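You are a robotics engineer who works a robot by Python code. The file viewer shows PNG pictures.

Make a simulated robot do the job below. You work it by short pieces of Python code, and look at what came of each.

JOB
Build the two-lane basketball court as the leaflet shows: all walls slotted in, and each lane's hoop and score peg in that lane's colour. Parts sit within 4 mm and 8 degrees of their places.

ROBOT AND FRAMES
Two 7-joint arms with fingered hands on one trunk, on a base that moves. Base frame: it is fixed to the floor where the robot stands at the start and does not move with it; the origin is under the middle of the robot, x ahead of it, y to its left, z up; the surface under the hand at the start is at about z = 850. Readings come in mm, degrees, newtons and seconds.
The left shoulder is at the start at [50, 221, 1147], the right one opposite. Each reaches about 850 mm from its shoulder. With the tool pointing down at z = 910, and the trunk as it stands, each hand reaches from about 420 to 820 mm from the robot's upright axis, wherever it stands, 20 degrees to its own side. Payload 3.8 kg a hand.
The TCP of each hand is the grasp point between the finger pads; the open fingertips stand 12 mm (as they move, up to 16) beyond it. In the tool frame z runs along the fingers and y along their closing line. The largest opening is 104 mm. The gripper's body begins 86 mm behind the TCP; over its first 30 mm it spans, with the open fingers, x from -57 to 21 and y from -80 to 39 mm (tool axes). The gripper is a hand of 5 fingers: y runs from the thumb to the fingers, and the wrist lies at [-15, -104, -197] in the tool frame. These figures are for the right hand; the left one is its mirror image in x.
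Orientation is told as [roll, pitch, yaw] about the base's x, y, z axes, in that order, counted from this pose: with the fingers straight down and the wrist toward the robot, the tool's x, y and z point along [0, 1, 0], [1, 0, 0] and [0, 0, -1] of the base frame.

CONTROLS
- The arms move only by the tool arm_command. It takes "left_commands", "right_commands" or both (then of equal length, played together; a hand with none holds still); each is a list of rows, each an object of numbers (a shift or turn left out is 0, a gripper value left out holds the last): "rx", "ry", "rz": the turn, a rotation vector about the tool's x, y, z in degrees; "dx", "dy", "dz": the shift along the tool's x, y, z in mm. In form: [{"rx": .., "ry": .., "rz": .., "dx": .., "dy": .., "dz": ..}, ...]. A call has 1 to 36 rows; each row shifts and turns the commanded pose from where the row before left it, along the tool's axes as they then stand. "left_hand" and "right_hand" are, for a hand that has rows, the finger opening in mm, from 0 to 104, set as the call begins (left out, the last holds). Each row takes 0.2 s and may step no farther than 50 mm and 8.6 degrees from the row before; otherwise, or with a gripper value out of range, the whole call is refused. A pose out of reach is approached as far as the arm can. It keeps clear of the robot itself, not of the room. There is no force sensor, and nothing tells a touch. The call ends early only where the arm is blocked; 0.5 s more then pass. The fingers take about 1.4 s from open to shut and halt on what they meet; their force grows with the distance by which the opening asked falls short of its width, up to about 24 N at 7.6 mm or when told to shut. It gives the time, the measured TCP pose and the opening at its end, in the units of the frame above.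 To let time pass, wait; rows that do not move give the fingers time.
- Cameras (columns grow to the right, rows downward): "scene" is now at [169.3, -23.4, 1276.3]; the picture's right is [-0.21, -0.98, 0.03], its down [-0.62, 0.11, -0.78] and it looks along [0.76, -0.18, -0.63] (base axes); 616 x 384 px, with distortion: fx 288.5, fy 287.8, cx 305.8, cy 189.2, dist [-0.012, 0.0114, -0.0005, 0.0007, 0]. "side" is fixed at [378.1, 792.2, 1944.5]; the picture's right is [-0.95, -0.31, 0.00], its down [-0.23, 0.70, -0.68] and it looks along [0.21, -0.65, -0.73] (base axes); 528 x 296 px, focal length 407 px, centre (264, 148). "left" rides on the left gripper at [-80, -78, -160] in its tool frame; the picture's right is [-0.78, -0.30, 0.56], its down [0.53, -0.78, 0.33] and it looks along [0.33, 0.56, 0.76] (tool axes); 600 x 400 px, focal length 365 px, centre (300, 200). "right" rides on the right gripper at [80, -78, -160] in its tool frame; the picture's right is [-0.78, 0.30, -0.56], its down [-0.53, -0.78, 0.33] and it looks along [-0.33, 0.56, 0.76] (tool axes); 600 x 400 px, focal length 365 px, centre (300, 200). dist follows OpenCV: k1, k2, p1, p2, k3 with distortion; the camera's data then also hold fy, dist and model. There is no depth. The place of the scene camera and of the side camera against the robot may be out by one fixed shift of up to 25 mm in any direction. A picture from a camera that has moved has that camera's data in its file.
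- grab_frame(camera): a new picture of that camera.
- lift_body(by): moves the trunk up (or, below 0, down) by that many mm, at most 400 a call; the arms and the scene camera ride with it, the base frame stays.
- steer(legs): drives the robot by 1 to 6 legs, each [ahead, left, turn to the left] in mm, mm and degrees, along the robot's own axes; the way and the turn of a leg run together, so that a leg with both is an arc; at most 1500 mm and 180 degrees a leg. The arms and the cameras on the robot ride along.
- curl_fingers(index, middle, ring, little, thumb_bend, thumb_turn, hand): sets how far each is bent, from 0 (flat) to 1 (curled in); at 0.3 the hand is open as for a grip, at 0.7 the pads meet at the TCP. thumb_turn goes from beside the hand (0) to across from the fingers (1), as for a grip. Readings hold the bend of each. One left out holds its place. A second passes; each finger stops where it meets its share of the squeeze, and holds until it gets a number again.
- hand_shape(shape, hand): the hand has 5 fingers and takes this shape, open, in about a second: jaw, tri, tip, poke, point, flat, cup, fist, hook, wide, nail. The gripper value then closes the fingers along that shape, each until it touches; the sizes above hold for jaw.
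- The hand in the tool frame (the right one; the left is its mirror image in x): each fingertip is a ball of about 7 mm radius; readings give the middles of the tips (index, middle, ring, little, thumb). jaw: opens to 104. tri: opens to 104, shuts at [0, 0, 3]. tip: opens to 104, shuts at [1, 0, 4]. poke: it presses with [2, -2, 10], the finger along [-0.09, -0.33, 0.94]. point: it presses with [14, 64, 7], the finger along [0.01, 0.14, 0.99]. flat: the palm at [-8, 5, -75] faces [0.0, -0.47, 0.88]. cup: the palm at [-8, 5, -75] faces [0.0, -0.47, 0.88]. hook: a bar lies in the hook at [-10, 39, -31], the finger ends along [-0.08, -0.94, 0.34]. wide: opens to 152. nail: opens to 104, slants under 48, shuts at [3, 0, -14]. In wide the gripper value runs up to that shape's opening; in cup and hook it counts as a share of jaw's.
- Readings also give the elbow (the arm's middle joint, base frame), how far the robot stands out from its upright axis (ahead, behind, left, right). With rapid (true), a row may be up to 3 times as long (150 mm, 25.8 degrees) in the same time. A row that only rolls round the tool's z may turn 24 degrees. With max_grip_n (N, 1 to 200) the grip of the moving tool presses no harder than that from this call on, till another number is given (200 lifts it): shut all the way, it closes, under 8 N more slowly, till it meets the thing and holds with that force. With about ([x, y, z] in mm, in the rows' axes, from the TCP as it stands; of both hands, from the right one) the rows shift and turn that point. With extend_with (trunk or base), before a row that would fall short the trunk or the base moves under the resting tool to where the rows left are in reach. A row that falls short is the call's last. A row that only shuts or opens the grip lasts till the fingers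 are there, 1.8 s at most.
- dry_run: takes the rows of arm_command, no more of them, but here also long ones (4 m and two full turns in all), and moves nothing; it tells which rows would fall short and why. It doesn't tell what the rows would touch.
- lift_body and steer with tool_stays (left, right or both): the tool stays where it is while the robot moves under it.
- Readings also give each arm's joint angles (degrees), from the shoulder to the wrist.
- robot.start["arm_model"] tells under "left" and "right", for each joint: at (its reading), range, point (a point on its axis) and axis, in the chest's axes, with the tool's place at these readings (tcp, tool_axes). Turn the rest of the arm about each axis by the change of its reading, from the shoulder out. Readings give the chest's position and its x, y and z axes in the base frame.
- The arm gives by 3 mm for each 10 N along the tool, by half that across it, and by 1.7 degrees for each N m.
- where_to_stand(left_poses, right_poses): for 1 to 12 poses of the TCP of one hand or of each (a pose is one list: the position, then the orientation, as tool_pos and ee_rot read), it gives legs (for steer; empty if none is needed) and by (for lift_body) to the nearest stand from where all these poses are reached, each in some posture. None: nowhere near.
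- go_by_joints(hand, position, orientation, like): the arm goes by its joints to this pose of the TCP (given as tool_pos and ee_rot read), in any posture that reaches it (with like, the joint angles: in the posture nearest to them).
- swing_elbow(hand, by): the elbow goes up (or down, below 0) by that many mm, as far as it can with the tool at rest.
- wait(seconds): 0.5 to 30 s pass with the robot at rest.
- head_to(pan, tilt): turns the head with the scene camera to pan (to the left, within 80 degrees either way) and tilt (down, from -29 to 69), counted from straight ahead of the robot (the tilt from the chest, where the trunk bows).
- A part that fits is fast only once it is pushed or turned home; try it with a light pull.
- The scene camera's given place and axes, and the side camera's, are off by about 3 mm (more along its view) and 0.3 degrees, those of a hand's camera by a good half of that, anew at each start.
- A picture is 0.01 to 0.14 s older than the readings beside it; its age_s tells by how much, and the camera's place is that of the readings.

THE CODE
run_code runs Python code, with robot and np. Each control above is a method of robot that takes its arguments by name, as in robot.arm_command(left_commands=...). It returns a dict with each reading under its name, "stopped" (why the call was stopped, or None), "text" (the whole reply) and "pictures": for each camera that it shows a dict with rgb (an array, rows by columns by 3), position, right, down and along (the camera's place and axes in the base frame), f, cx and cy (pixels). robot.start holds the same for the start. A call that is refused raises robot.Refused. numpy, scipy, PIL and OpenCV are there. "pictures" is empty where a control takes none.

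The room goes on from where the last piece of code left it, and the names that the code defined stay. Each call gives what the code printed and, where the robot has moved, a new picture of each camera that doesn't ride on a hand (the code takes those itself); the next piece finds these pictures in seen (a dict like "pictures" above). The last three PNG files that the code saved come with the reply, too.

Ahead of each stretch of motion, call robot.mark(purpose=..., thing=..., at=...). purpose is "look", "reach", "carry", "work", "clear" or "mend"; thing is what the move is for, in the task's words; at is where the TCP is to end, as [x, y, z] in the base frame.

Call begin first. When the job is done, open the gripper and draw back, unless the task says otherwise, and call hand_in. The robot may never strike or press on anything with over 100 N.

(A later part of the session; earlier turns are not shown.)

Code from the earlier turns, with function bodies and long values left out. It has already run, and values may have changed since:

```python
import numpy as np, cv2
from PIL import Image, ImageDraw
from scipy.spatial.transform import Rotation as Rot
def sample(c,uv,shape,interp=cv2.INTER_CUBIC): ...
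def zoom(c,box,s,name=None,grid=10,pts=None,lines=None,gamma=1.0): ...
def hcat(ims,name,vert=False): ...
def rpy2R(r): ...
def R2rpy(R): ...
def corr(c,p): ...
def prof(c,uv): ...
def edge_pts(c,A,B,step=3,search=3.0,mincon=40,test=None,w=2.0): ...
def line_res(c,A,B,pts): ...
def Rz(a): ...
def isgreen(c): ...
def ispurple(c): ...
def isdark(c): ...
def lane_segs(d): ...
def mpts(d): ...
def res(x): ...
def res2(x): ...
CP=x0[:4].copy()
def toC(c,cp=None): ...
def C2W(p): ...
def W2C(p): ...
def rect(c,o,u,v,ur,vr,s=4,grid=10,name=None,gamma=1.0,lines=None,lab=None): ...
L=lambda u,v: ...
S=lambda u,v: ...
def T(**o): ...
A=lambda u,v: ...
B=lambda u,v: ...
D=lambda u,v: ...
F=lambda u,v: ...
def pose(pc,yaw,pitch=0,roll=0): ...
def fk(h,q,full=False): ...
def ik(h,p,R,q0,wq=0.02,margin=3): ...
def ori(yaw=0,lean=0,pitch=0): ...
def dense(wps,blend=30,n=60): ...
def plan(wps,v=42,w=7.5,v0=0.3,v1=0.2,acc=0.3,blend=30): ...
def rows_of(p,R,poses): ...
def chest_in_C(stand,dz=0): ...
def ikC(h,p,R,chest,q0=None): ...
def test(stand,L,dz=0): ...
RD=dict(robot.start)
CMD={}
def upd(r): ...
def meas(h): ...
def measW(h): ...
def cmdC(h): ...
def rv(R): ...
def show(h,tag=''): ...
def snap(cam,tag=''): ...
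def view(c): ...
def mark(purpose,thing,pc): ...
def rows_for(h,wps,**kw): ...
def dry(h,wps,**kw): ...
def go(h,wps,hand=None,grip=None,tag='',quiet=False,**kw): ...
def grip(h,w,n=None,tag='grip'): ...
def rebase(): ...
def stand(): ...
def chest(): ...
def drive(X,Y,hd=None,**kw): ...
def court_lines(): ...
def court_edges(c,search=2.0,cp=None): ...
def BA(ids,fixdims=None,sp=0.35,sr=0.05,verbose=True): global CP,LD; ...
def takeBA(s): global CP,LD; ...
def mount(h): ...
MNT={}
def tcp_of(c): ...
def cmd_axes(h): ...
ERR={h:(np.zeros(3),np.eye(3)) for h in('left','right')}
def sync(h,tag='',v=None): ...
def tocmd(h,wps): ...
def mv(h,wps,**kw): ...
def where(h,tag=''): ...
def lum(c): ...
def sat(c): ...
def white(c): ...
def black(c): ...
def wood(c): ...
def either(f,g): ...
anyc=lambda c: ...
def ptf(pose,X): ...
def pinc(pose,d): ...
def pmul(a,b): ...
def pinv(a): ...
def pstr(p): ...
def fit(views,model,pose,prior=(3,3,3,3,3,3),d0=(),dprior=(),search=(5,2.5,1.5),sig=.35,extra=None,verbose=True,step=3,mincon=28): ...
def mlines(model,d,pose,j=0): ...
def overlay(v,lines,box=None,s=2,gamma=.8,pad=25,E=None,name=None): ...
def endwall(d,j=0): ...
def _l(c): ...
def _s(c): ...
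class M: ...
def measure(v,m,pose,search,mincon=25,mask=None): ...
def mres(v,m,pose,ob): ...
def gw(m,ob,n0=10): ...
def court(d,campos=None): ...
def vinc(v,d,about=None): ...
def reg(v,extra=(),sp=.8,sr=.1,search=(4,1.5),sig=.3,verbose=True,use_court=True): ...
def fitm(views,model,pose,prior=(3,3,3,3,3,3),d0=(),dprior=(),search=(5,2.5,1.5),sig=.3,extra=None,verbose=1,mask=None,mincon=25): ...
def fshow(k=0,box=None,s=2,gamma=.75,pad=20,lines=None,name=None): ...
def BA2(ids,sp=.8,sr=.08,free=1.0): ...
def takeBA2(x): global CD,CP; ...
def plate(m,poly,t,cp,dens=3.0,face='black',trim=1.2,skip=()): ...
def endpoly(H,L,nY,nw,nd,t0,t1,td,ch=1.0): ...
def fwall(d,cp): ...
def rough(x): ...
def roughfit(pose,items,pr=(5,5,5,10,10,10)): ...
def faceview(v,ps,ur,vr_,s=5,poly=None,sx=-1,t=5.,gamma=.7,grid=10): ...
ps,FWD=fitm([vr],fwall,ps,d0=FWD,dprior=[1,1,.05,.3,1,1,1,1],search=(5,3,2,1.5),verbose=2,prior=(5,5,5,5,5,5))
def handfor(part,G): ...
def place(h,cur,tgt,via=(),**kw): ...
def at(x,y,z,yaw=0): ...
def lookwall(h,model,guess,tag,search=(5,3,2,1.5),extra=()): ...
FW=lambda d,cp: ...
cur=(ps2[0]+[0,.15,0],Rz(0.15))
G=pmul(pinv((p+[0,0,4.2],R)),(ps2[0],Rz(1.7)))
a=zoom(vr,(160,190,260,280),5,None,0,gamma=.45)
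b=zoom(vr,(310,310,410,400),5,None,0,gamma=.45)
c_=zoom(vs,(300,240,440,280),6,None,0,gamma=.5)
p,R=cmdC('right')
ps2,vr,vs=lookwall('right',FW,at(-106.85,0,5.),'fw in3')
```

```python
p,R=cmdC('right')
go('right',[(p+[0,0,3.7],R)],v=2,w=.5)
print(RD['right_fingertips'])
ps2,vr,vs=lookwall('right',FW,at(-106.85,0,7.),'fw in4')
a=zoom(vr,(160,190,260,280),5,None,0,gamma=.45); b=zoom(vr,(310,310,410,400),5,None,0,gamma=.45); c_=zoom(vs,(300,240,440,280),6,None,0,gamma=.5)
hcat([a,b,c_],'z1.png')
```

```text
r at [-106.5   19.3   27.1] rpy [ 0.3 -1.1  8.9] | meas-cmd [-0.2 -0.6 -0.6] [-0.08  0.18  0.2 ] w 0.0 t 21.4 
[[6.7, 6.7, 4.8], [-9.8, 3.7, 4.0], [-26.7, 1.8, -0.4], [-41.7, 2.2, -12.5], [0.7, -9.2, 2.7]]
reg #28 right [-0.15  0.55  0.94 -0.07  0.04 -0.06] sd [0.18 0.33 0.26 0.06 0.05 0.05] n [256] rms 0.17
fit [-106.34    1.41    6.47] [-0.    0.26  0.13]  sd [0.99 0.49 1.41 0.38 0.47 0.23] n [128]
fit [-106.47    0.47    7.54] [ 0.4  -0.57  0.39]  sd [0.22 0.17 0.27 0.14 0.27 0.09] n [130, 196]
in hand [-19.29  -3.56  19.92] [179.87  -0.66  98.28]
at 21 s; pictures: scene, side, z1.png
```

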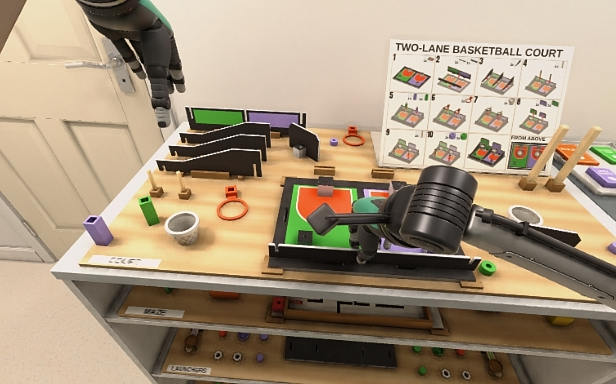

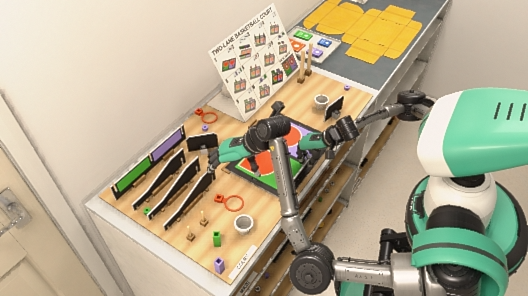

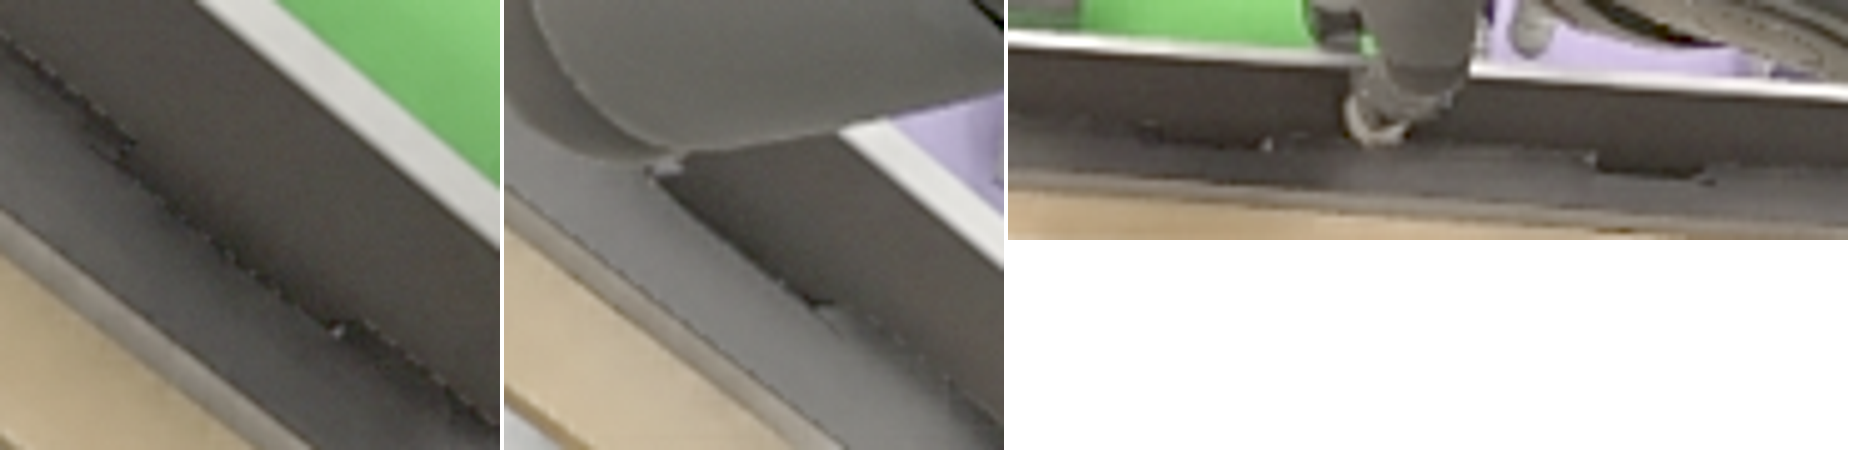

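```python
p,R=cmdC('right')
go('right',[(p+[0,-.3,-.4],R,.1),(p+[0,-.3,-4],R)],v=1.5,w=.5)
ps2,vr,vs=lookwall('right',FW,at(-106.85,0,5.),'fw in5')
```

```text
r at [-106.6   19.4   25. ] rpy [ 0.3 -1.2  8.9] | meas-cmd [-0.3 -0.2  1.3] [-0.07  0.08  0.2 ] w 0.0 t 22.9 
reg #30 right [ 0.42  0.18  2.29 -0.09 -0.04 -0.14] sd [0.18 0.33 0.23 0.06 0.04 0.04] n [250] rms 0.16
fit [-103.46    2.24    1.72] [-0.64 -0.38 -0.9 ]  sd [1.97 0.73 2.62 0.66 0.74 0.41] n [137]
fit [-106.47    0.5     6.44] [-1.3  -0.11 -1.29]  sd [0.19 0.19 0.21 0.15 0.31 0.1 ] n [132, 201]
in hand [-18.95  -3.44  17.02] [178.13  -1.1   99.97]
at 23 s; pictures: scene, side
```

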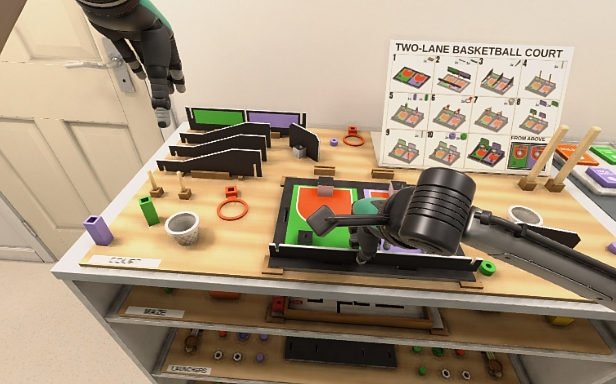

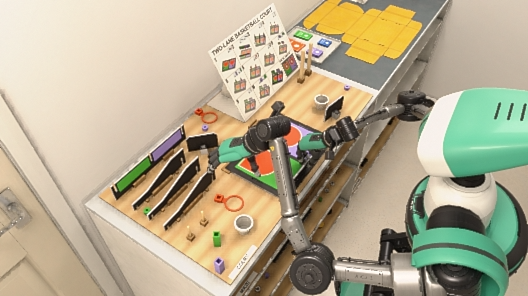

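```python
def enh(im,lo=20,hi=110):
    a=np.array(im).astype(float); return Image.fromarray(np.clip((a-lo)/(hi-lo)*255,0,255).astype(np.uint8))
def slotbox(x,y,lx,ly): return [(x-lx,y-ly,0),(x+lx,y-ly,0),(x+lx,y+ly,0),(x-lx,y+ly,0),(x-lx,y-ly,0)]
rows=[]
for i in(20,24,28,30):
    v=reg(view(i),sp=1.5,verbose=False); ims=[]
    for y in(60,-60):
        im=enh(rect(v,(-110,0,0),(0,-1,0),(0,0,1),(-y-25,-y+25),(-7,16),12,0))
        d=ImageDraw.Draw(im); 
        for u in(25-15.6,25+15.6): d.line([(u*12,16*12),(u*12,16*12+25)],fill=(255,0,0))
        d.line([(0,192),(60,192)],fill=(255,0,0)); d.line([(540,192),(600,192)],fill=(255,0,0)); d.text((3,3),str(i),fill=(255,255,0))
        ims.append(im)
    ims.append(rect(v,(0,0,37),(0,-1,0),(1,0,0),(-175,-135),(-118,-95),12,5))
    rows.append(hcat(ims,None))
hcat(rows,'z1.png',True)
```

```text
at 23 s; pictures: z1.png
```

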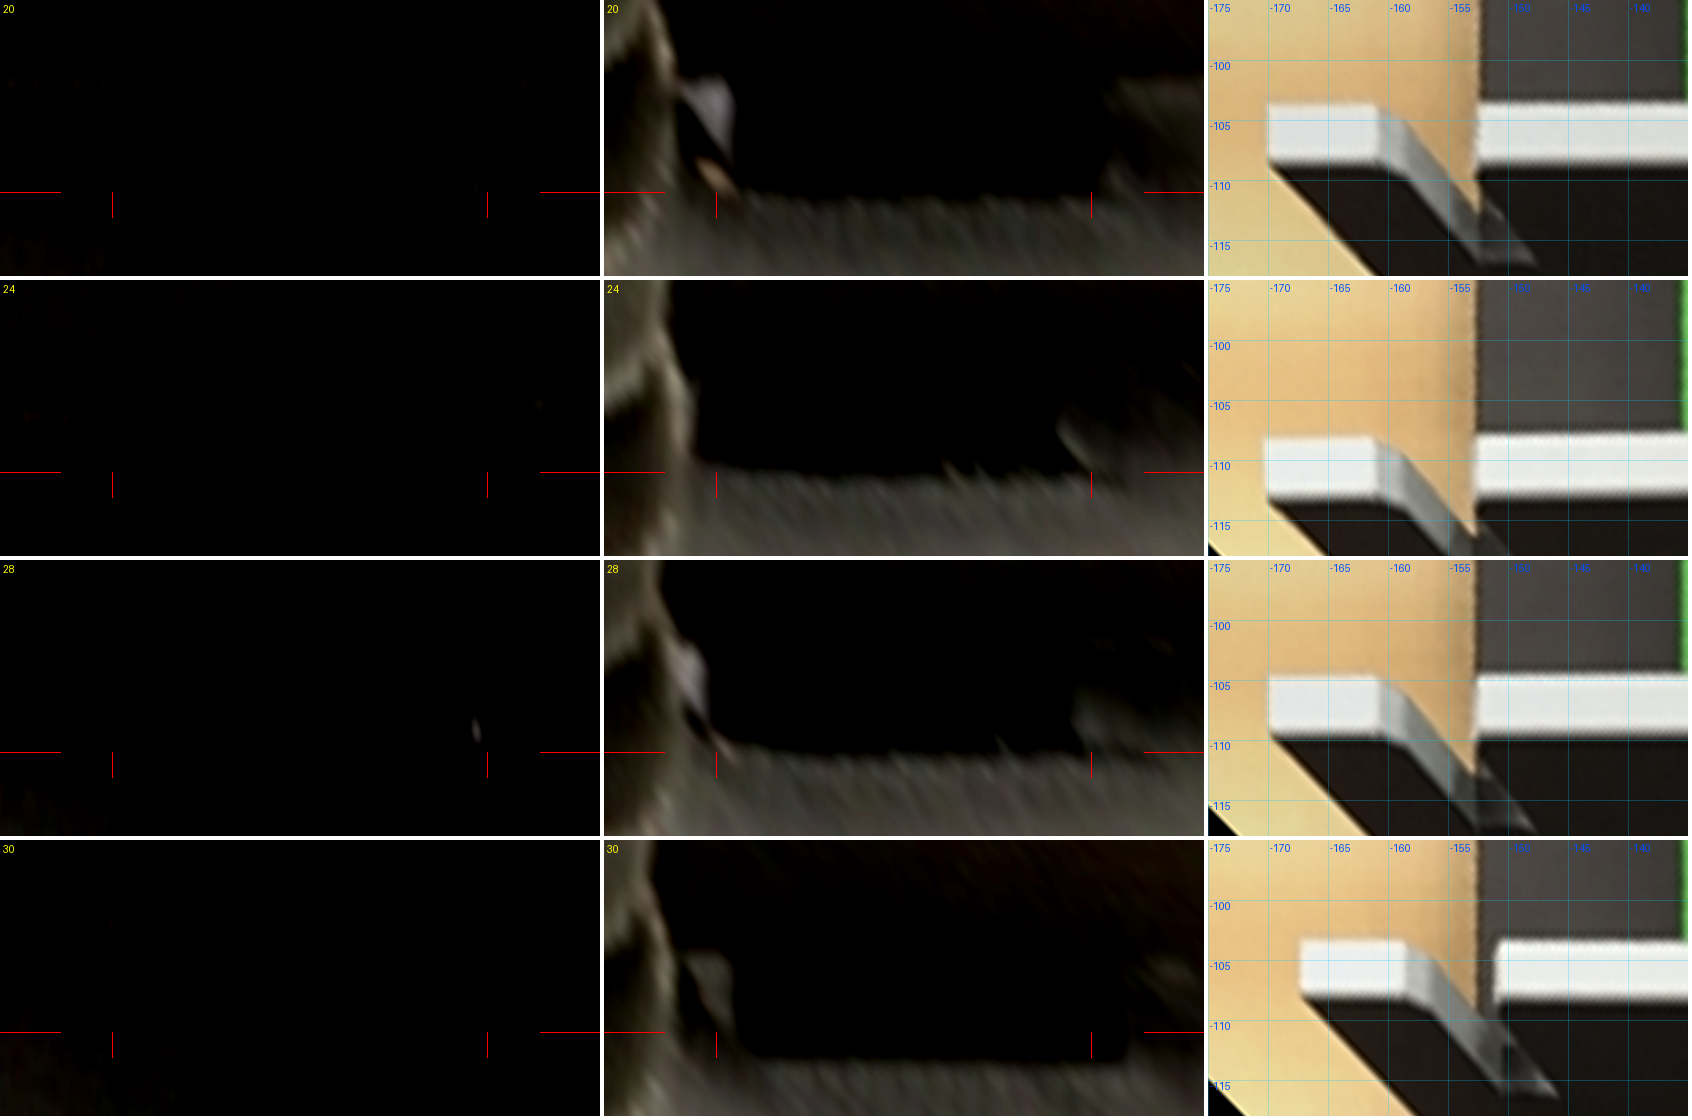

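```python
def rot_about(pose,c,axis,deg):
    Q=Rot.from_rotvec(np.radians(deg)*np.array(axis,float)).as_matrix(); c=np.array(c,float)
    return (c+Q@(pose[0]-c),Q@pose[1])
p,R=cmdC('right')
a=rot_about((p+[0,0,2.4],R),(-106.8,0,5),(1,0,0),-1.7)
b=rot_about((a[0]+[.5,0,0],a[1]),(-106.8,60,5),(0,0,1),1.2)
go('right',[a+(.1,),b],v=1.2,w=.5)
ps2,vr,vs=lookwall('right',FW,(np.array([-106.5,.4,6.4]),Rot.from_euler('x',-1.3,degrees=True).as_matrix()),'fw in6')
def tabs(v):
    ims=[]
    for y in(60,-60):
        im=enh(rect(v,(-110,0,0),(0,-1,0),(0,0,1),(-y-25,-y+25),(-7,16),12,0),5,70); d=ImageDraw.Draw(im)
        for u in(25-15.6,25+15.6): d.line([(u*12,16*12),(u*12,16*12+25)],fill=(255,0,0))
        d.line([(0,192),(60,192)],fill=(255,0,0)); d.line([(540,192),(600,192)],fill=(255,0,0)); ims.append(im)
    hcat(ims,'z1.png')
tabs(vr)
```

```text
r at [-105.6   19.4   25.7] rpy [-1.4 -1.2  9.6] | meas-cmd [-0.6 -0.8  0.2] [-0.04 -0.18 -0.33] w 0.0 t 25.0 
reg #32 right [-0.12 -0.76  2.1  -0.   -0.01  0.13] sd [0.17 0.31 0.23 0.05 0.04 0.04] n [247] rms 0.18
fit [-104.28    1.19    3.78] [-2.37  0.49 -0.61]  sd [1.99 0.68 2.67 0.66 0.75 0.44] n [132]
fit [-105.55    0.22    6.28] [-2.59  0.14 -0.69]  sd [0.26 0.18 0.26 0.17 0.37 0.12] n [131, 188]
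in hand [-19.16  -4.38  19.56] [178.53  -1.39 100.57]
at 25 s; pictures: scene, side, z1.png
```

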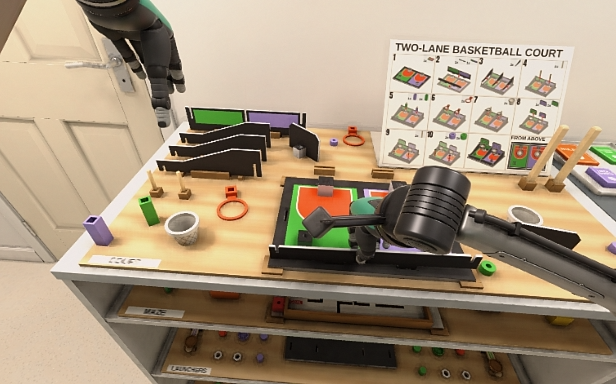

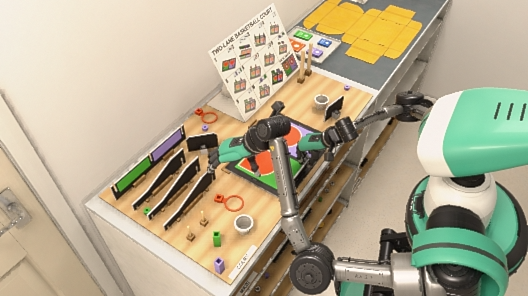

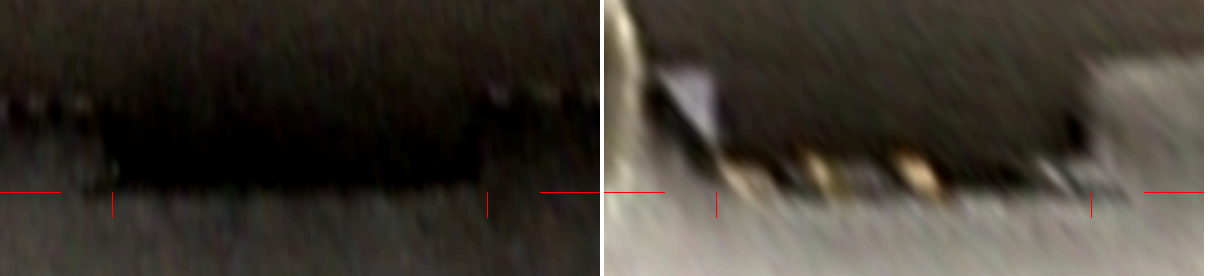

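```python
a=rot_about(cmdC('right'),(-106.8,60,5),(1,0,0),2.2)
go('right',[a],v=1.5,w=.9)
ps2,vr,vs=lookwall('right',FW,at(-106,.2,4),'fw in7')
tabs(vr)
```

```text
r at [-105.3   18.7   23. ] rpy [ 0.3 -1.1 10. ] | meas-cmd [-0.3 -0.8 -0.9] [-0.58  0.21  0.11] w 0.0 t 26.2 
reg #34 right [ 0.53  0.9   2.84 -0.13 -0.03 -0.04] sd [0.18 0.34 0.27 0.07 0.05 0.04] n [246] rms 0.18
fit [-102.4     1.54    0.13] [-1.2  -0.29  0.03]  sd [1.96 0.76 2.67 0.67 0.73 0.42] n [134]
fit [-106.92   -0.85    6.84] [-2.26  0.58 -0.65]  sd [0.39 0.23 0.46 0.19 0.33 0.13] n [131, 171]
in hand [-19.94  -5.83  16.65] [176.66  -1.81 100.55]
at 26 s; pictures: scene, side, z1.png
```

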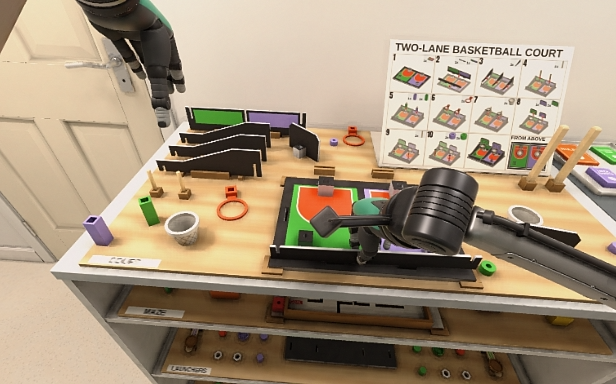

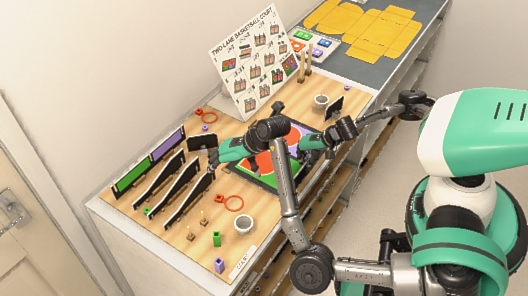

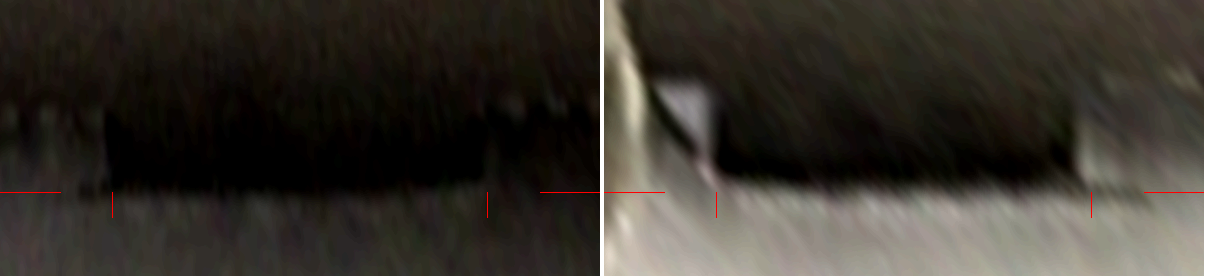

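```python
p,R=cmdC('right')
go('right',[(p+[-1.4,0,0],R)],v=.5,w=.9,v0=.6,v1=.6)
vr=reg(snap('right','fw in8'),sp=1.5); vs=reg(snap('scene','fw in8'),verbose=False)
tabs(vr)
for g in (at(-106.8,0,3.5),(np.array([-106.5,.4,6.4]),Rot.from_euler('x',-2,degrees=True).as_matrix())):
    ps2=fitm([vr,vs],FW,g,search=(6,4,2,1.5),verbose=1,prior=(2,2,3,3,3,3),mincon=18)
```

```text
r at [-106.6   19.8   24.1] rpy [ 0.9 -1.4 10. ] | meas-cmd [-0.3  0.3  0.2] [0.06 0.02 0.12] w 0.0 t 27.5 
reg #36 right [ 0.6   0.65  1.56 -0.23  0.01 -0.02] sd [0.18 0.34 0.27 0.07 0.05 0.04] n [248] rms 0.18
fit [-105.3    -0.11    4.6 ] [-1.58 -1.03 -0.29]  sd [0.18 0.19 0.2  0.15 0.29 0.09] n [128, 168]
fit [-105.31   -0.11    4.62] [-1.59 -1.02 -0.3 ]  sd [0.18 0.19 0.2  0.15 0.29 0.1 ] n [128, 168]
at 27 s; pictures: scene, side, z1.png
```

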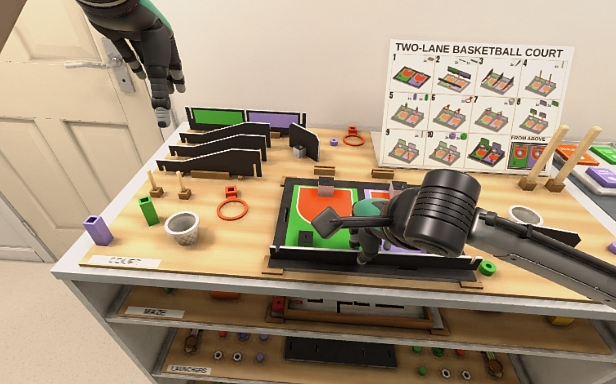

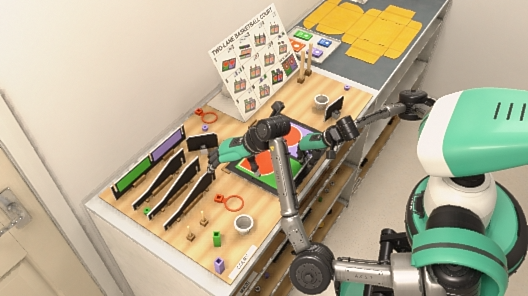

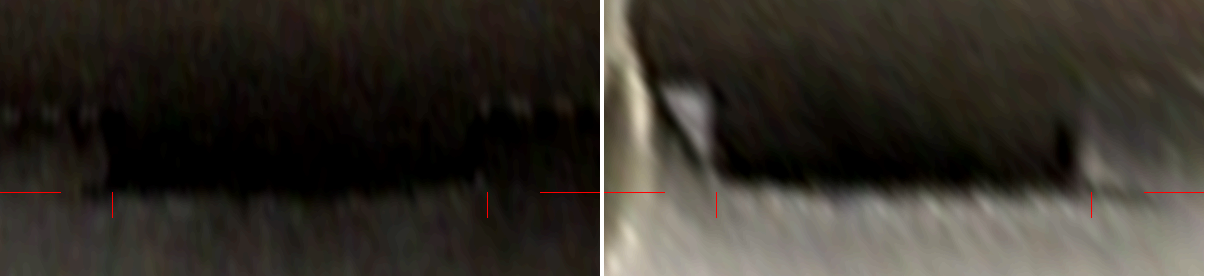

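```python
for i in(18,20,22,24,26,28,30,32,34,36):
    vr=reg(view(i),sp=1.5,verbose=False); vs=reg(view(i+1),verbose=False)
    z0={18:11,20:9}.get(i,6.5)
    q=fitm([vr,vs],FW,at(-106.5,0,z0),search=(7,5,3,2,1.5),verbose=0,prior=(2,2,3,3,3,3),mincon=18)
    print(i,pstr(q),'Ltab',ptf(q,(0,60,-7.9)).round(1),'Rtab',ptf(q,(0,-60,-7.9)).round(1),'Lend z %.1f'%ptf(q,(0,168,0))[2],vs['dx'].round(2))
fshow(1,s=7,gamma=.6,pad=6,name='z1.png')
```

```text
18 [-106.21   -0.11   11.47] [ 0.07 -0.36  1.52] Ltab [-107.7   59.9    3.6] Rtab [-104.6  -60.1    3.5] Lend z 11.7 [ 0.08 -0.16  0.05 -0.01 -0.    0.01]
20 [-106.93   -0.33    9.22] [ 0.29 -0.44  0.24] Ltab [-107.1   59.7    1.6] Rtab [-106.6  -60.3    1. ] Lend z 10.1 [ 0.23 -0.1  -0.13  0.01 -0.01  0.  ]
22 [-105.99   -0.45    7.43] [ 0.31 -1.2   1.69] Ltab [-107.6   59.6   -0.1] Rtab [-104.1  -60.4   -0.8] Lend z 8.3 [ 0.29 -0.12 -0.2   0.02 -0.01 -0.01]
24 [-107.27    0.37    6.94] [ 1.15 -2.37  1.3 ] Ltab [-108.4   60.5    0.3] Rtab [-105.5  -59.4   -2.2] Lend z 10.3 [ 0.32 -0.18 -0.23  0.   -0.01  0.01]
26 [-106.4     0.64    6.63] [1.01 0.99 1.11] Ltab [-107.7   60.8   -0.2] Rtab [-105.4  -59.2   -2.3] Lend z 9.6 [ 0.2  -0.28 -0.12 -0.01 -0.01  0.02]
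28 [-106.38    0.4     7.52] [ 0.48 -0.71  0.44] Ltab [-106.7   60.5    0.1] Rtab [-105.8  -59.5   -0.9] Lend z 8.9 [ 0.26 -0.24 -0.18 -0.02 -0.01  0.02]
30 [-106.44    0.44    6.43] [-1.25 -0.14 -1.26] Ltab [-105.1   60.2   -2.8] Rtab [-107.7  -59.7   -0.2] Lend z 2.8 [ 0.16 -0.2   0.01 -0.02 -0.    0.04]
32 [-105.54    0.23    6.23] [-2.57  0.15 -0.69] Ltab [-104.9   59.8   -4.3] Rtab [-106.3  -60.1    1. ] Lend z -1.3 [ 0.03 -0.21  0.02 -0.07  0.02  0.09]
34 [-105.22   -0.25    4.82] [-1.79 -0.18 -0.31] Ltab [-104.9   59.5   -4.9] Rtab [-105.5  -60.5   -1.2] Lend z -0.4 [-0.04  0.23 -0.03  0.03  0.02  0.02]
36 [-105.31   -0.12    4.62] [-1.58 -1.03 -0.3 ] Ltab [-104.8   59.6   -4.9] Rtab [-105.5  -60.3   -1.6] Lend z -0.0 [ 0.38  0.12 -0.2   0.03 -0.03  0.04]
at 27 s; pictures: z1.png
```

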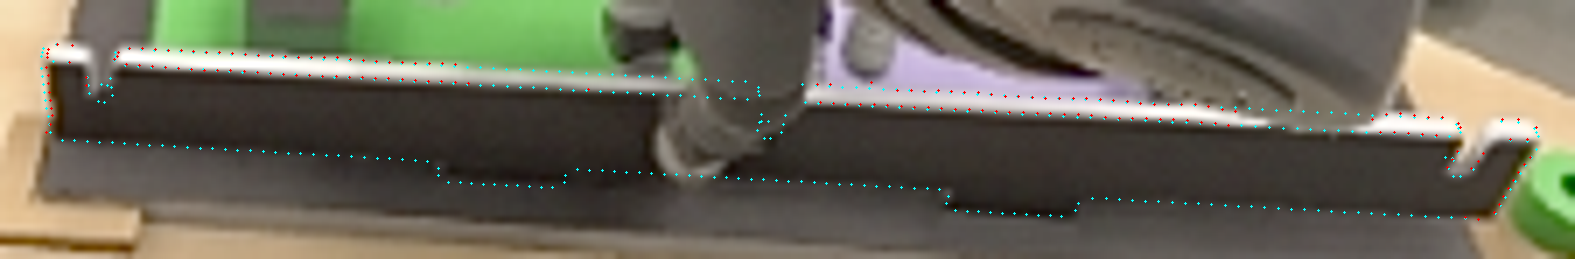

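```python
p,R=cmdC('right')
go('right',[(p+[0,0,-5.5],R)],v=1.6,w=.9)
vr=reg(snap('right','fw in9'),sp=1.5); vs=reg(snap('scene','fw in9'),verbose=False)
tabs(vr)
def rep(q): print(pstr(q),'Ltab',ptf(q,(0,60,-7.9)).round(1),'Rtab',ptf(q,(0,-60,-7.9)).round(1),'in hand',pstr(pmul(pinv(cmdC('right')),q)))
q=fitm([vr,vs],FW,at(-106,0,2),search=(7,5,3,2,1.5),verbose=0,prior=(2,2,3,3,3,3),mincon=18); rep(q)
```

```text
r at [-106.6   19.    17.9] rpy [ 1.  -1.3 10. ] | meas-cmd [-0.3 -0.5 -0.5] [0.14 0.13 0.12] w 0.2 t 29.0 
reg #38 right [ 1.3   0.68  1.49 -0.1  -0.03 -0.06] sd [0.17 0.34 0.29 0.06 0.05 0.05] n [238] rms 0.16
[-105.72    0.51   -1.25] [-0.31  0.11 -0.15] Ltab [-105.6   60.5   -9.5] Rtab [-105.9  -59.5   -8.8] in hand [-19.07  -3.11  19.32] [178.62  -1.35 100.03]
at 29 s; pictures: scene, side, z1.png
```

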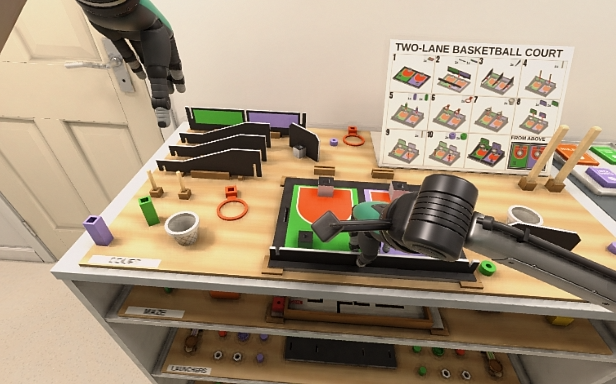

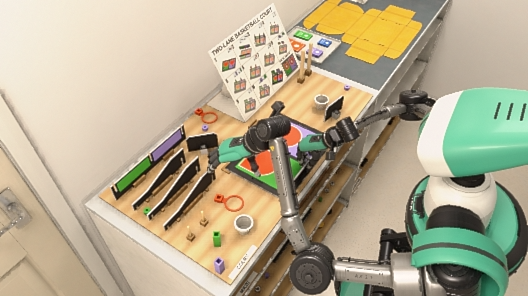

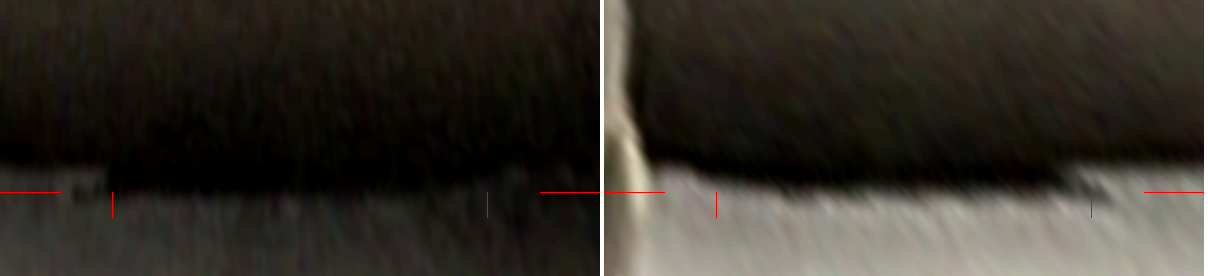

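```python
p,R=cmdC('right'); pseat=p.copy()
go('right',[(p+[0,0,-3.3],R)],v=2,w=.9,tag='press')
vr=reg(snap('right','fw press'),sp=1.5); vs=reg(snap('scene','fw press'),verbose=False)
q=fitm([vr,vs],FW,at(-106,0,-1),search=(4,3,2,1.5),verbose=0,prior=(2,2,3,3,3,3),mincon=18); rep(q)
go('right',[(p+[0,0,2.5],R)],v=3,w=.9,tag='pull')
vr=reg(snap('right','fw pull'),sp=1.5); vs=reg(snap('scene','fw pull'),verbose=False)
q=fitm([vr,vs],FW,at(-106,0,0),search=(4,3,2,1.5),verbose=0,prior=(2,2,3,3,3,3),mincon=18); rep(q)
tabs(vr)
```

```text
press r at [-106.3   18.2   18.2] rpy [ 1.  -1.4 10. ] | meas-cmd [ 0.1 -1.3  3.1] [0.16 0.04 0.12] w 0.2 t 30.1 
reg #40 right [ 0.69  0.26  2.07 -0.13 -0.1  -0.02] sd [0.18 0.32 0.3  0.06 0.06 0.05] n [238] rms 0.16
[-105.39    0.56   -1.83] [-0.12 -0.18 -0.15] Ltab [-105.2   60.5   -9.9] Rtab [-105.5  -59.5   -9.6] in hand [-19.04  -2.71  16.61] [178.8   -1.06 100.03]
pull r at [-107.5   18.8   19.9] rpy [ 1.  -1.3 10. ] | meas-cmd [-1.1 -0.7 -1. ] [0.14 0.13 0.12] w 0.0 t 31.2 
reg #42 right [ 1.27  0.44  2.73 -0.1  -0.07  0.03] sd [0.18 0.32 0.26 0.06 0.05 0.04] n [242] rms 0.16
[-105.      0.4     0.58] [-0.12 -0.34 -0.17] Ltab [-104.8   60.4   -7.4] Rtab [-105.1  -59.6   -7.2] in hand [-19.32  -2.43  20.  ] [178.81  -0.9  100.04]
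at 31 s; pictures: scene, side, z1.png
```

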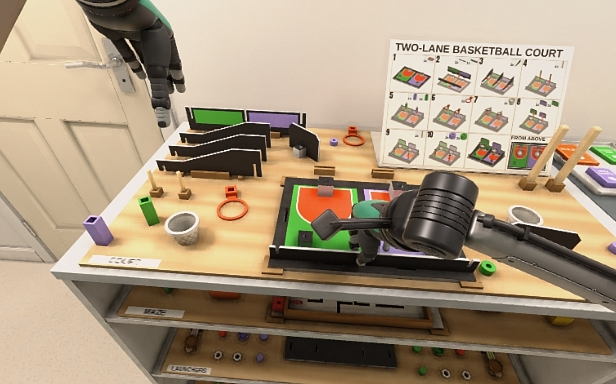

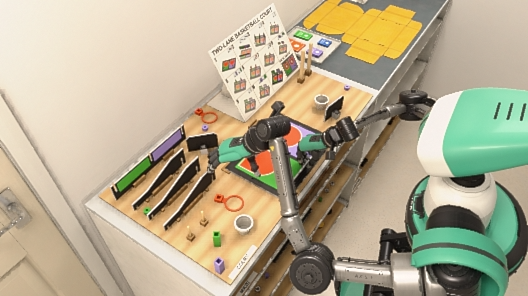

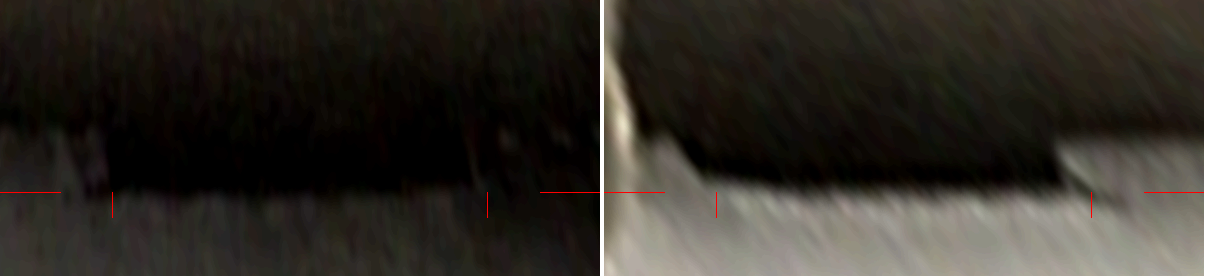

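```python
go('right',[(pseat+[0,0,-.6],R)],v=3,w=.9,tag='seat')
mark('clear','front wall',(-100,15,110))
grip('right',30,tag='open')
go('right',[(pseat+[0,0,35],R,15),((-60,10,130),ori(5))],v=35)
vr=reg(snap('right','fw done'),sp=1.5); vs=reg(snap('scene','fw done'))
q=fitm([vr,vs],FW,at(-106.5,0,0),search=(4,3,2,1.5),verbose=2,prior=(2,2,3,3,3,3),mincon=18)
q=fitm([vr],FW,at(-106.5,0,0),search=(4,3,2,1.5),verbose=1,prior=(2,2,.01,.01,.01,3),mincon=18)
q=fitm([vs],FW,at(-106.5,0,0),search=(4,3,2,1.5),verbose=1,prior=(2,2,.01,.01,.01,3),mincon=18)
for i,z in((38,0),(20,10.2),(18,12.3)):
    v=reg(view(i),sp=1.5,verbose=False)
    fitm([v],FW,at(-106.5,0,z),search=(4,3,2,1.5),verbose=2,prior=(2,2,.01,.2,1,3),mincon=12)
zoom(vr,(0,100,400,400),2.5,'z1.png',0,gamma=.6)
```

```text
seat r at [-106.4   19.1   17.3] rpy [ 1.  -1.3 10. ] | meas-cmd [-0.1 -0.4 -0.5] [0.14 0.13 0.12] w 0.0 t 32.1 
open r at [-106.4   19.1   16.8] rpy [ 1.  -1.3 10. ] | meas-cmd [-0.1 -0.4 -1. ] [0.14 0.13 0.12] w 27.5 t 33.7 
   tips [[6.9, 21.7, 4.2], [-11.6, 21.7, 4.1], [-28.0, 22.0, 0.1], [-42.9, 24.1, -11.8], [-0.6, -22.8, 2.9]] [0.58, 0.59, 0.59, 0.59, 0.59, 1.0]
 r at [-60.5   9.8 129.1] rpy [0.1 0.2 5. ] | meas-cmd [-0.5 -0.2 -0.9] [ 0.08  0.21 -0.02] w 27.5 t 35.5 
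reg #44 right [ 0.81 -0.71  1.78 -0.11  0.05 -0.  ] sd [0.39 0.31 0.23 0.05 0.06 0.03] n [368] rms 0.12
reg #45 scene [ 0.14 -0.3  -0.08 -0.03 -0.01  0.08] sd [0.52 0.65 0.5  0.06 0.05 0.06] n [392] rms 0.18
fit [-102.36   -0.48   -0.26] [-0.13 -7.91 -0.16]  sd [0.12 0.11 0.16 0.1  0.25 0.04] n [65, 230]
  #44 4:5/0.1 17:41/-0.0 18:3/-0.2 20:1/-0.2 21:1/0.1 23:11/-0.0 35:3/0.0
  #45 9:8/0.2 10:2/0.0 11:2/0.1 12:1/0.2 15:2/-0.1 16:46/-0.1 17:48/0.1 18:1/-0.0 21:3/0.2 22:47/-0.1 23:48/0.1 27:3/-0.5 28:1/-0.2 29:2/0.1 30:4/-0.3 31:3/0.3 32:1/0.8 33:3/-0.3 34:2/0.7 35:3/-0.1
fit [-106.67   -0.18   -0.  ] [-0.    0.   -0.16]  sd [0.07 0.12 0.01 0.01 0.01 0.06] n [114]
fit [-106.82   -0.31   -0.  ] [ 0.   -0.   -0.04]  sd [0.09 0.18 0.01 0.01 0.01 0.05] n [234]
fit [-106.94    0.59   -0.  ] [-0.99  0.9  -0.6 ]  sd [0.19 0.2  0.01 0.18 0.37 0.12] n [131]
  #38 9:9/0.0 10:2/0.0 11:2/0.2 12:3/-0.0 16:34/-0.1 17:35/0.1 22:19/-0.2 23:21/0.2 31:3/-0.1 33:3/-0.1
fit [-108.11   -0.14   10.2 ] [-0.39  0.5  -0.22]  sd [0.17 0.26 0.01 0.22 0.32 0.14] n [122]
  #20 8:1/-0.0 9:9/0.1 10:2/-0.0 11:2/0.3 12:3/0.3 16:29/-0.2 17:30/0.1 22:19/-0.2 23:21/0.2 31:3/-0.2 33:3/0.4
fit [-107.32    0.07   12.3 ] [-0.55  0.66  1.09]  sd [0.14 0.3  0.01 0.25 0.26 0.16] n [131]
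  #18 4:1/-1.4 8:3/-0.0 9:9/0.1 10:2/0.0 11:2/0.2 12:3/0.2 15:2/-0.1 16:31/-0.2 17:33/0.1 22:19/-0.1 23:20/0.1 31:3/-0.2 33:3/0.4
at 35 s; pictures: scene, side, z1.png
```

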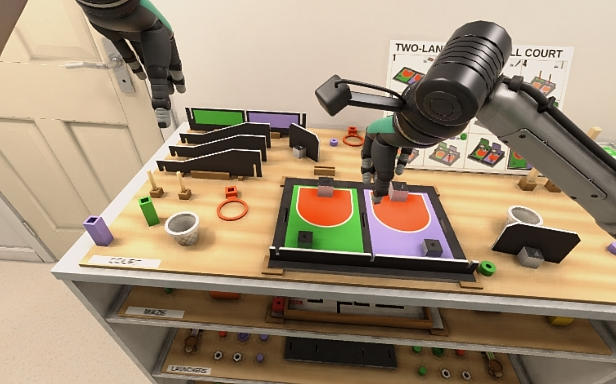

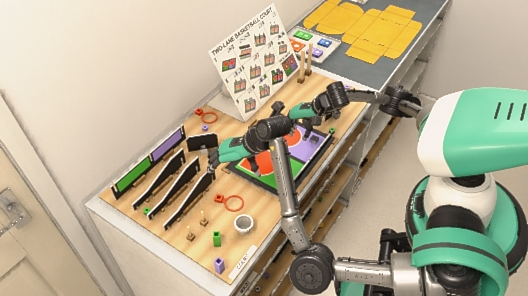

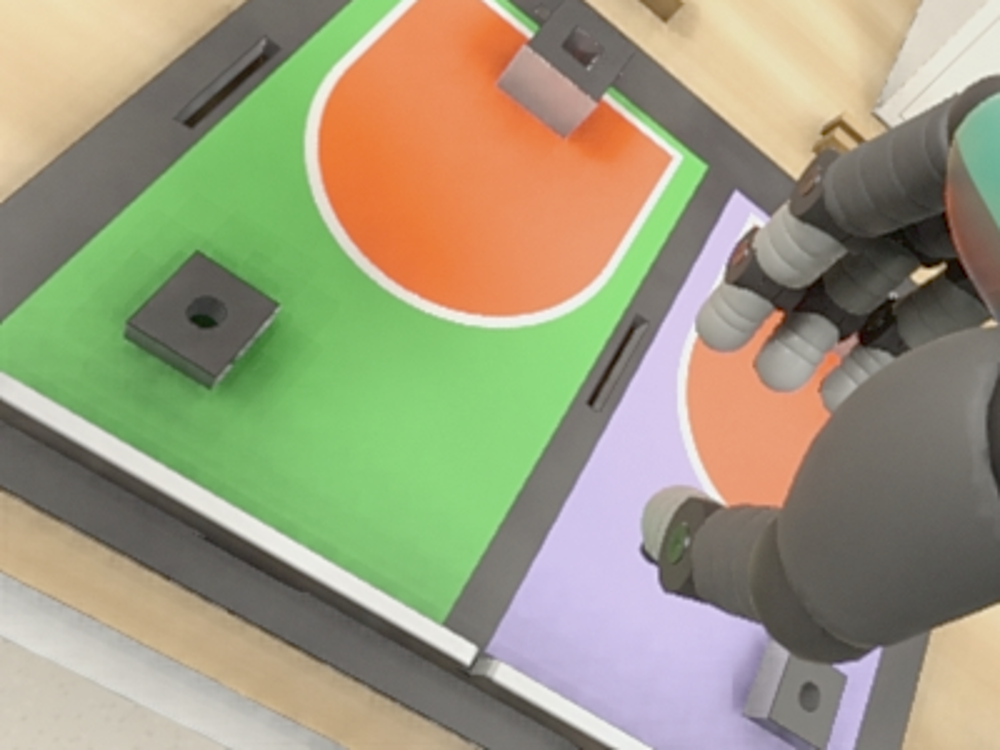

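```python
mark('look','room between the base and the cabinet',cmdC('right')[0])
upd(robot.head_to(pan=-50,tilt=50))
vs=snap('scene','head down')
s_=stand()
def R2C(p): return np.array([s_[0],s_[1],-CP[2]])+Rz(s_[2])@np.array(p,float)
L=[[R2C((x,y,z)) for y in(-400,100)] for x in(250,300) for z in(100,)]+[[R2C((x,y,100)) for x in(150,350)] for y in(-200,-300)]+[[(-160,y,z) for y in(-500,200)] for z in(-772,)]
zoom(vs,(150,200,500,384),4,'z1.png',10,lines=L,gamma=.6)
v44=reg(view(44),sp=1.5); v5=reg(view(5),verbose=False)
ims=[rect(v,(0,0,0),(0,-1,0),(1,0,0),(-y-10,-y+10),(-24,28),10,5,gamma=.5) for v,y in((v44,155),(v44,0),(v5,0),(v5,-155))]
ims.append(rect(reg(view(8),verbose=False),(0,0,0),(1,0,0),(0,1,0),(97,117),(54,106),10,5,gamma=.5))
ims.append(rect(reg(view(11),verbose=False),(0,0,0),(1,0,0),(0,1,0),(97,117),(54,106),10,5,gamma=.5))
hcat(ims,'z2.png')
```

```text
reg #44 right [ 0.81 -0.71  1.78 -0.11  0.05 -0.  ] sd [0.39 0.31 0.23 0.05 0.06 0.03] n [368] rms 0.12
at 37 s; pictures: scene, side, z1.png, z2.png
```

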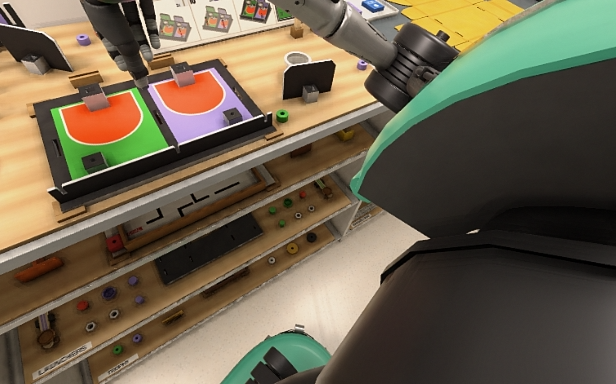

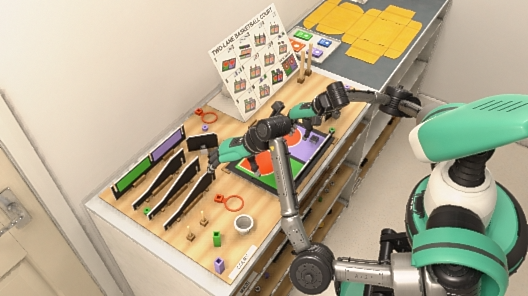

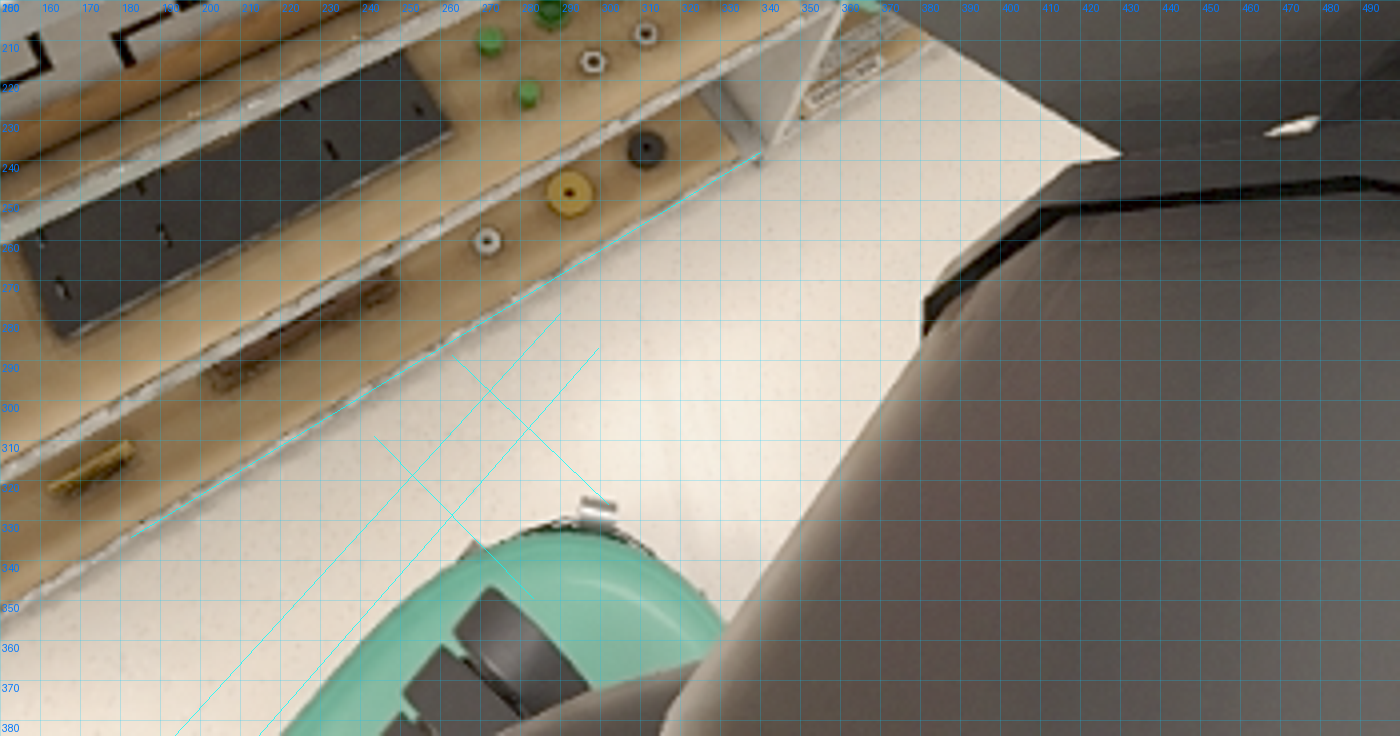

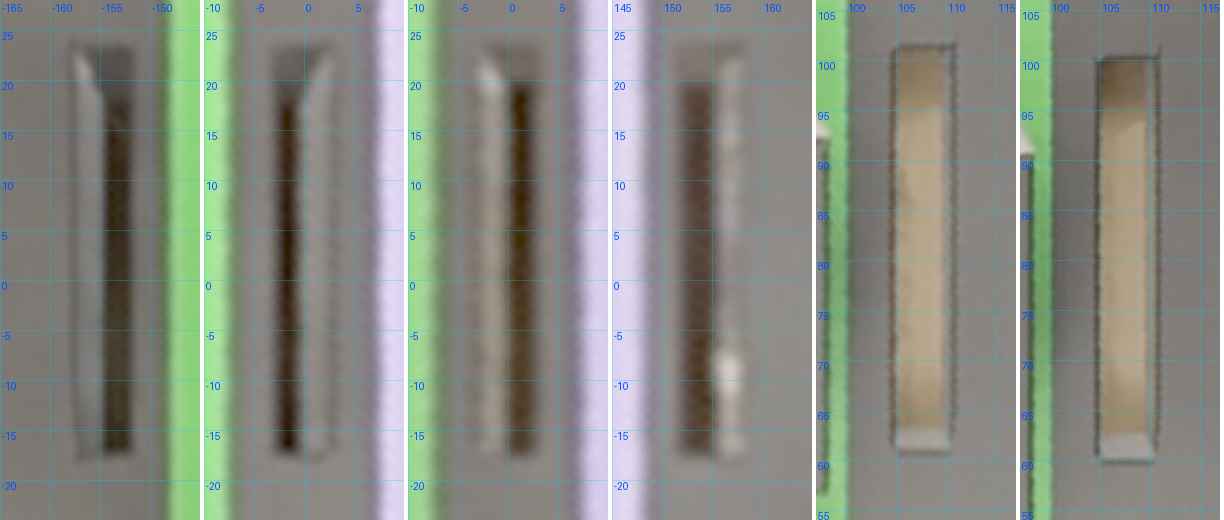

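```python
import io,contextlib
with contextlib.redirect_stdout(io.StringIO()) as f_:
    xx=BA2([0,1,2,3,4,5,6,7,8,9,11,14,15,16,18,20,28,38,44,45],sp=1.0,free=0.02)
print('\n'.join(l[:90] for l in f_.getvalue().split('\n') if 'scene' not in l and 'side' not in l)); takeBA2(xx)
FWD=FWD*154.85/155.5; FWpose=at(-106.75,-.2,0)
for h in('left','right'): MNT[h]=mount(h)
bw=[('bw pick','right',(332,323,35),ori(10)),('bw lift','right',(332,323,125),ori(10)),('bw place','right',(107,19,35),ori(10))]
sw=[('s1','right',(124,340,32),ori(10)),('s3','right',(257,340,32),ori(10))]+[('sp%d'%y,'right',(10,y,32),ori(100)) for y in(154,0,-154)]
test((-466,370,15.4),bw+sw)
```

```text
CP [ 622.46 -158.72  871.69  -15.44] +- [1.53 1.22 1.54 0.11]
CD [ 100.13    7.68  147.95  127.3  -122.48  169.49   77.87   34.84   55.62   92.42] +- [0
[[-0.08  1.17 -1.86  0.1   0.06 -0.17]
 [ 0.21 -0.72  1.2   0.19  0.12 -0.06]
 [10.6  -3.04 13.21  0.18 -0.09  0.01]
 [-9.02 -7.56 16.58 -0.17  0.45  0.02]]
0 left start [ 0.04  0.07  0.2   0.   -0.02  0.02] 272
1 right start [ 0.12  0.15  0.41  0.04 -0.01 -0.03] 423
4 left S1 [-0.48 -0.21 -0.34 -0.02  0.03  0.  ] 57
5 right S1 [ 0.13 -0.07  0.02 -0.02 -0.01  0.05] 548
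8 right fw hover [-0.27  0.   -2.22  0.02  0.04  0.05] 87
11 right fw pre [ 0.25  0.   -1.24  0.01 -0.04 -0.01] 71
14 right fw lifted [ 0.21  0.   -1.7   0.01 -0.02  0.08] 82
16 right fw over [ 0.93 -0.06  0.88 -0.02 -0.09 -0.08] 300
18 right fw near [-0.51 -0.03  1.76 -0.08 -0.   -0.02] 248
20 right fw nearer [ 0.41  0.16  0.93  0.04 -0.08 -0.06] 249
28 right fw in4 [-0.31  0.16  0.25 -0.01  0.02 -0.  ] 256
38 right fw in9 [ 1.11  0.2   0.76 -0.02 -0.06  0.  ] 237
44 right fw done [ 0.46 -0.68  0.9  -0.11 -0.01  0.01] 368

stand (-466, 370, 15.4) 0
  bw pick    r err   0.0 [ 76.  14. -28.  39.  24. -65.  12.] elbow [-79. 188. 191.] d 604
  bw lift    r err   0.0 [ 85.  14. -28.  39.  26. -74.  11.] elbow [-69. 191. 233.] d 605
  bw place   r err   0.0 [ -7.  59.  30. 108.  59. -73.   7.] elbow [-301.  -81.  135.] d 412
  s1         r err   0.0 [ 44.  33. -30. 109.  25. -92.  40.] elbow [-157.   72.   86.] d 409
  s3         r err   0.0 [ 59.  20. -27.  72.  22. -79.  23.] elbow [-110.  146.  122.] d 536
  sp154      r err   0.0 [ 12.  74.  -1. 106. 109. -84. -69.] elbow [-251.  -91.  195.] d 421
  sp0        r err   0.0 [-15.  74.  30.  88. 112. -97. -90.] elbow [-286. -105.  205.] d 487
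  sp-154     r err   0.0 [  20.   84.   -9.   50.  116. -107. -119.] elbow [-247. -100.  245.] d 586
at 37 s; pictures: none, as the robot has not moved
```

```python
mark('reach','back wall',(332,323,35))
old={h:(CMD[h][0].copy(),CMD[h][1].copy()) for h in CMD}
r=drive(-467,370); print(RD['stands out'],RD['right_elbow'],RD['right_joint angles'],RD['chest position'])
vr=snap('right','B'); vs=snap('scene','B'); vl=snap('left','B')
def anchor(h):
    """take the commanded pose from the planner's echo"""
    Rc_,tips=cmd_axes(h); p=(tips-np.array(RD[h+'_fingertips'])@Rc_.T).mean(0); CMD[h]=(p,Rc_); ERR[h]=(np.zeros(3),np.eye(3)); show(h,'anchor')
anchor('right'); print(tcp_of(vr)[0])
vs=reg(vs,sp=2,sr=.3,search=(8,4,1.5))
L=[[(-160,y,-772) for y in(-500,500)]]
zoom(vr,(0,0,600,400),1.5,'z1.png',0,lines=[[(330,y,70) for y in(137,470)],[(122,y,70) for y in(225,285)],[(255,y,70) for y in(225,285)]])
```

```text
None [-471.4  368.3   15.4]
[670.0, 376.0, 330.0, 519.0] [477.8, -115.1, 1035.1] [56.8, 51.9, -34.2, 125.2, 45.5, -102.6, 55.8] [279.0, 325.1, 1151.7]
anchor r at [ 60.  293.6 129.5] rpy [-0.   0.1  4.9] | meas-cmd [0.4 0.8 0.1] [-0.08  0.02  0.02] w 27.5 t 39.5 
[ 60.34 294.03 128.66]
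reg #48 scene [-23.1   -9.09   0.46   1.12  -1.96   1.36] sd [0.97 0.84 1.45 0.1  0.11 0.12] n [332] rms 0.30
at 40 s; pictures: scene, side, z1.png
```

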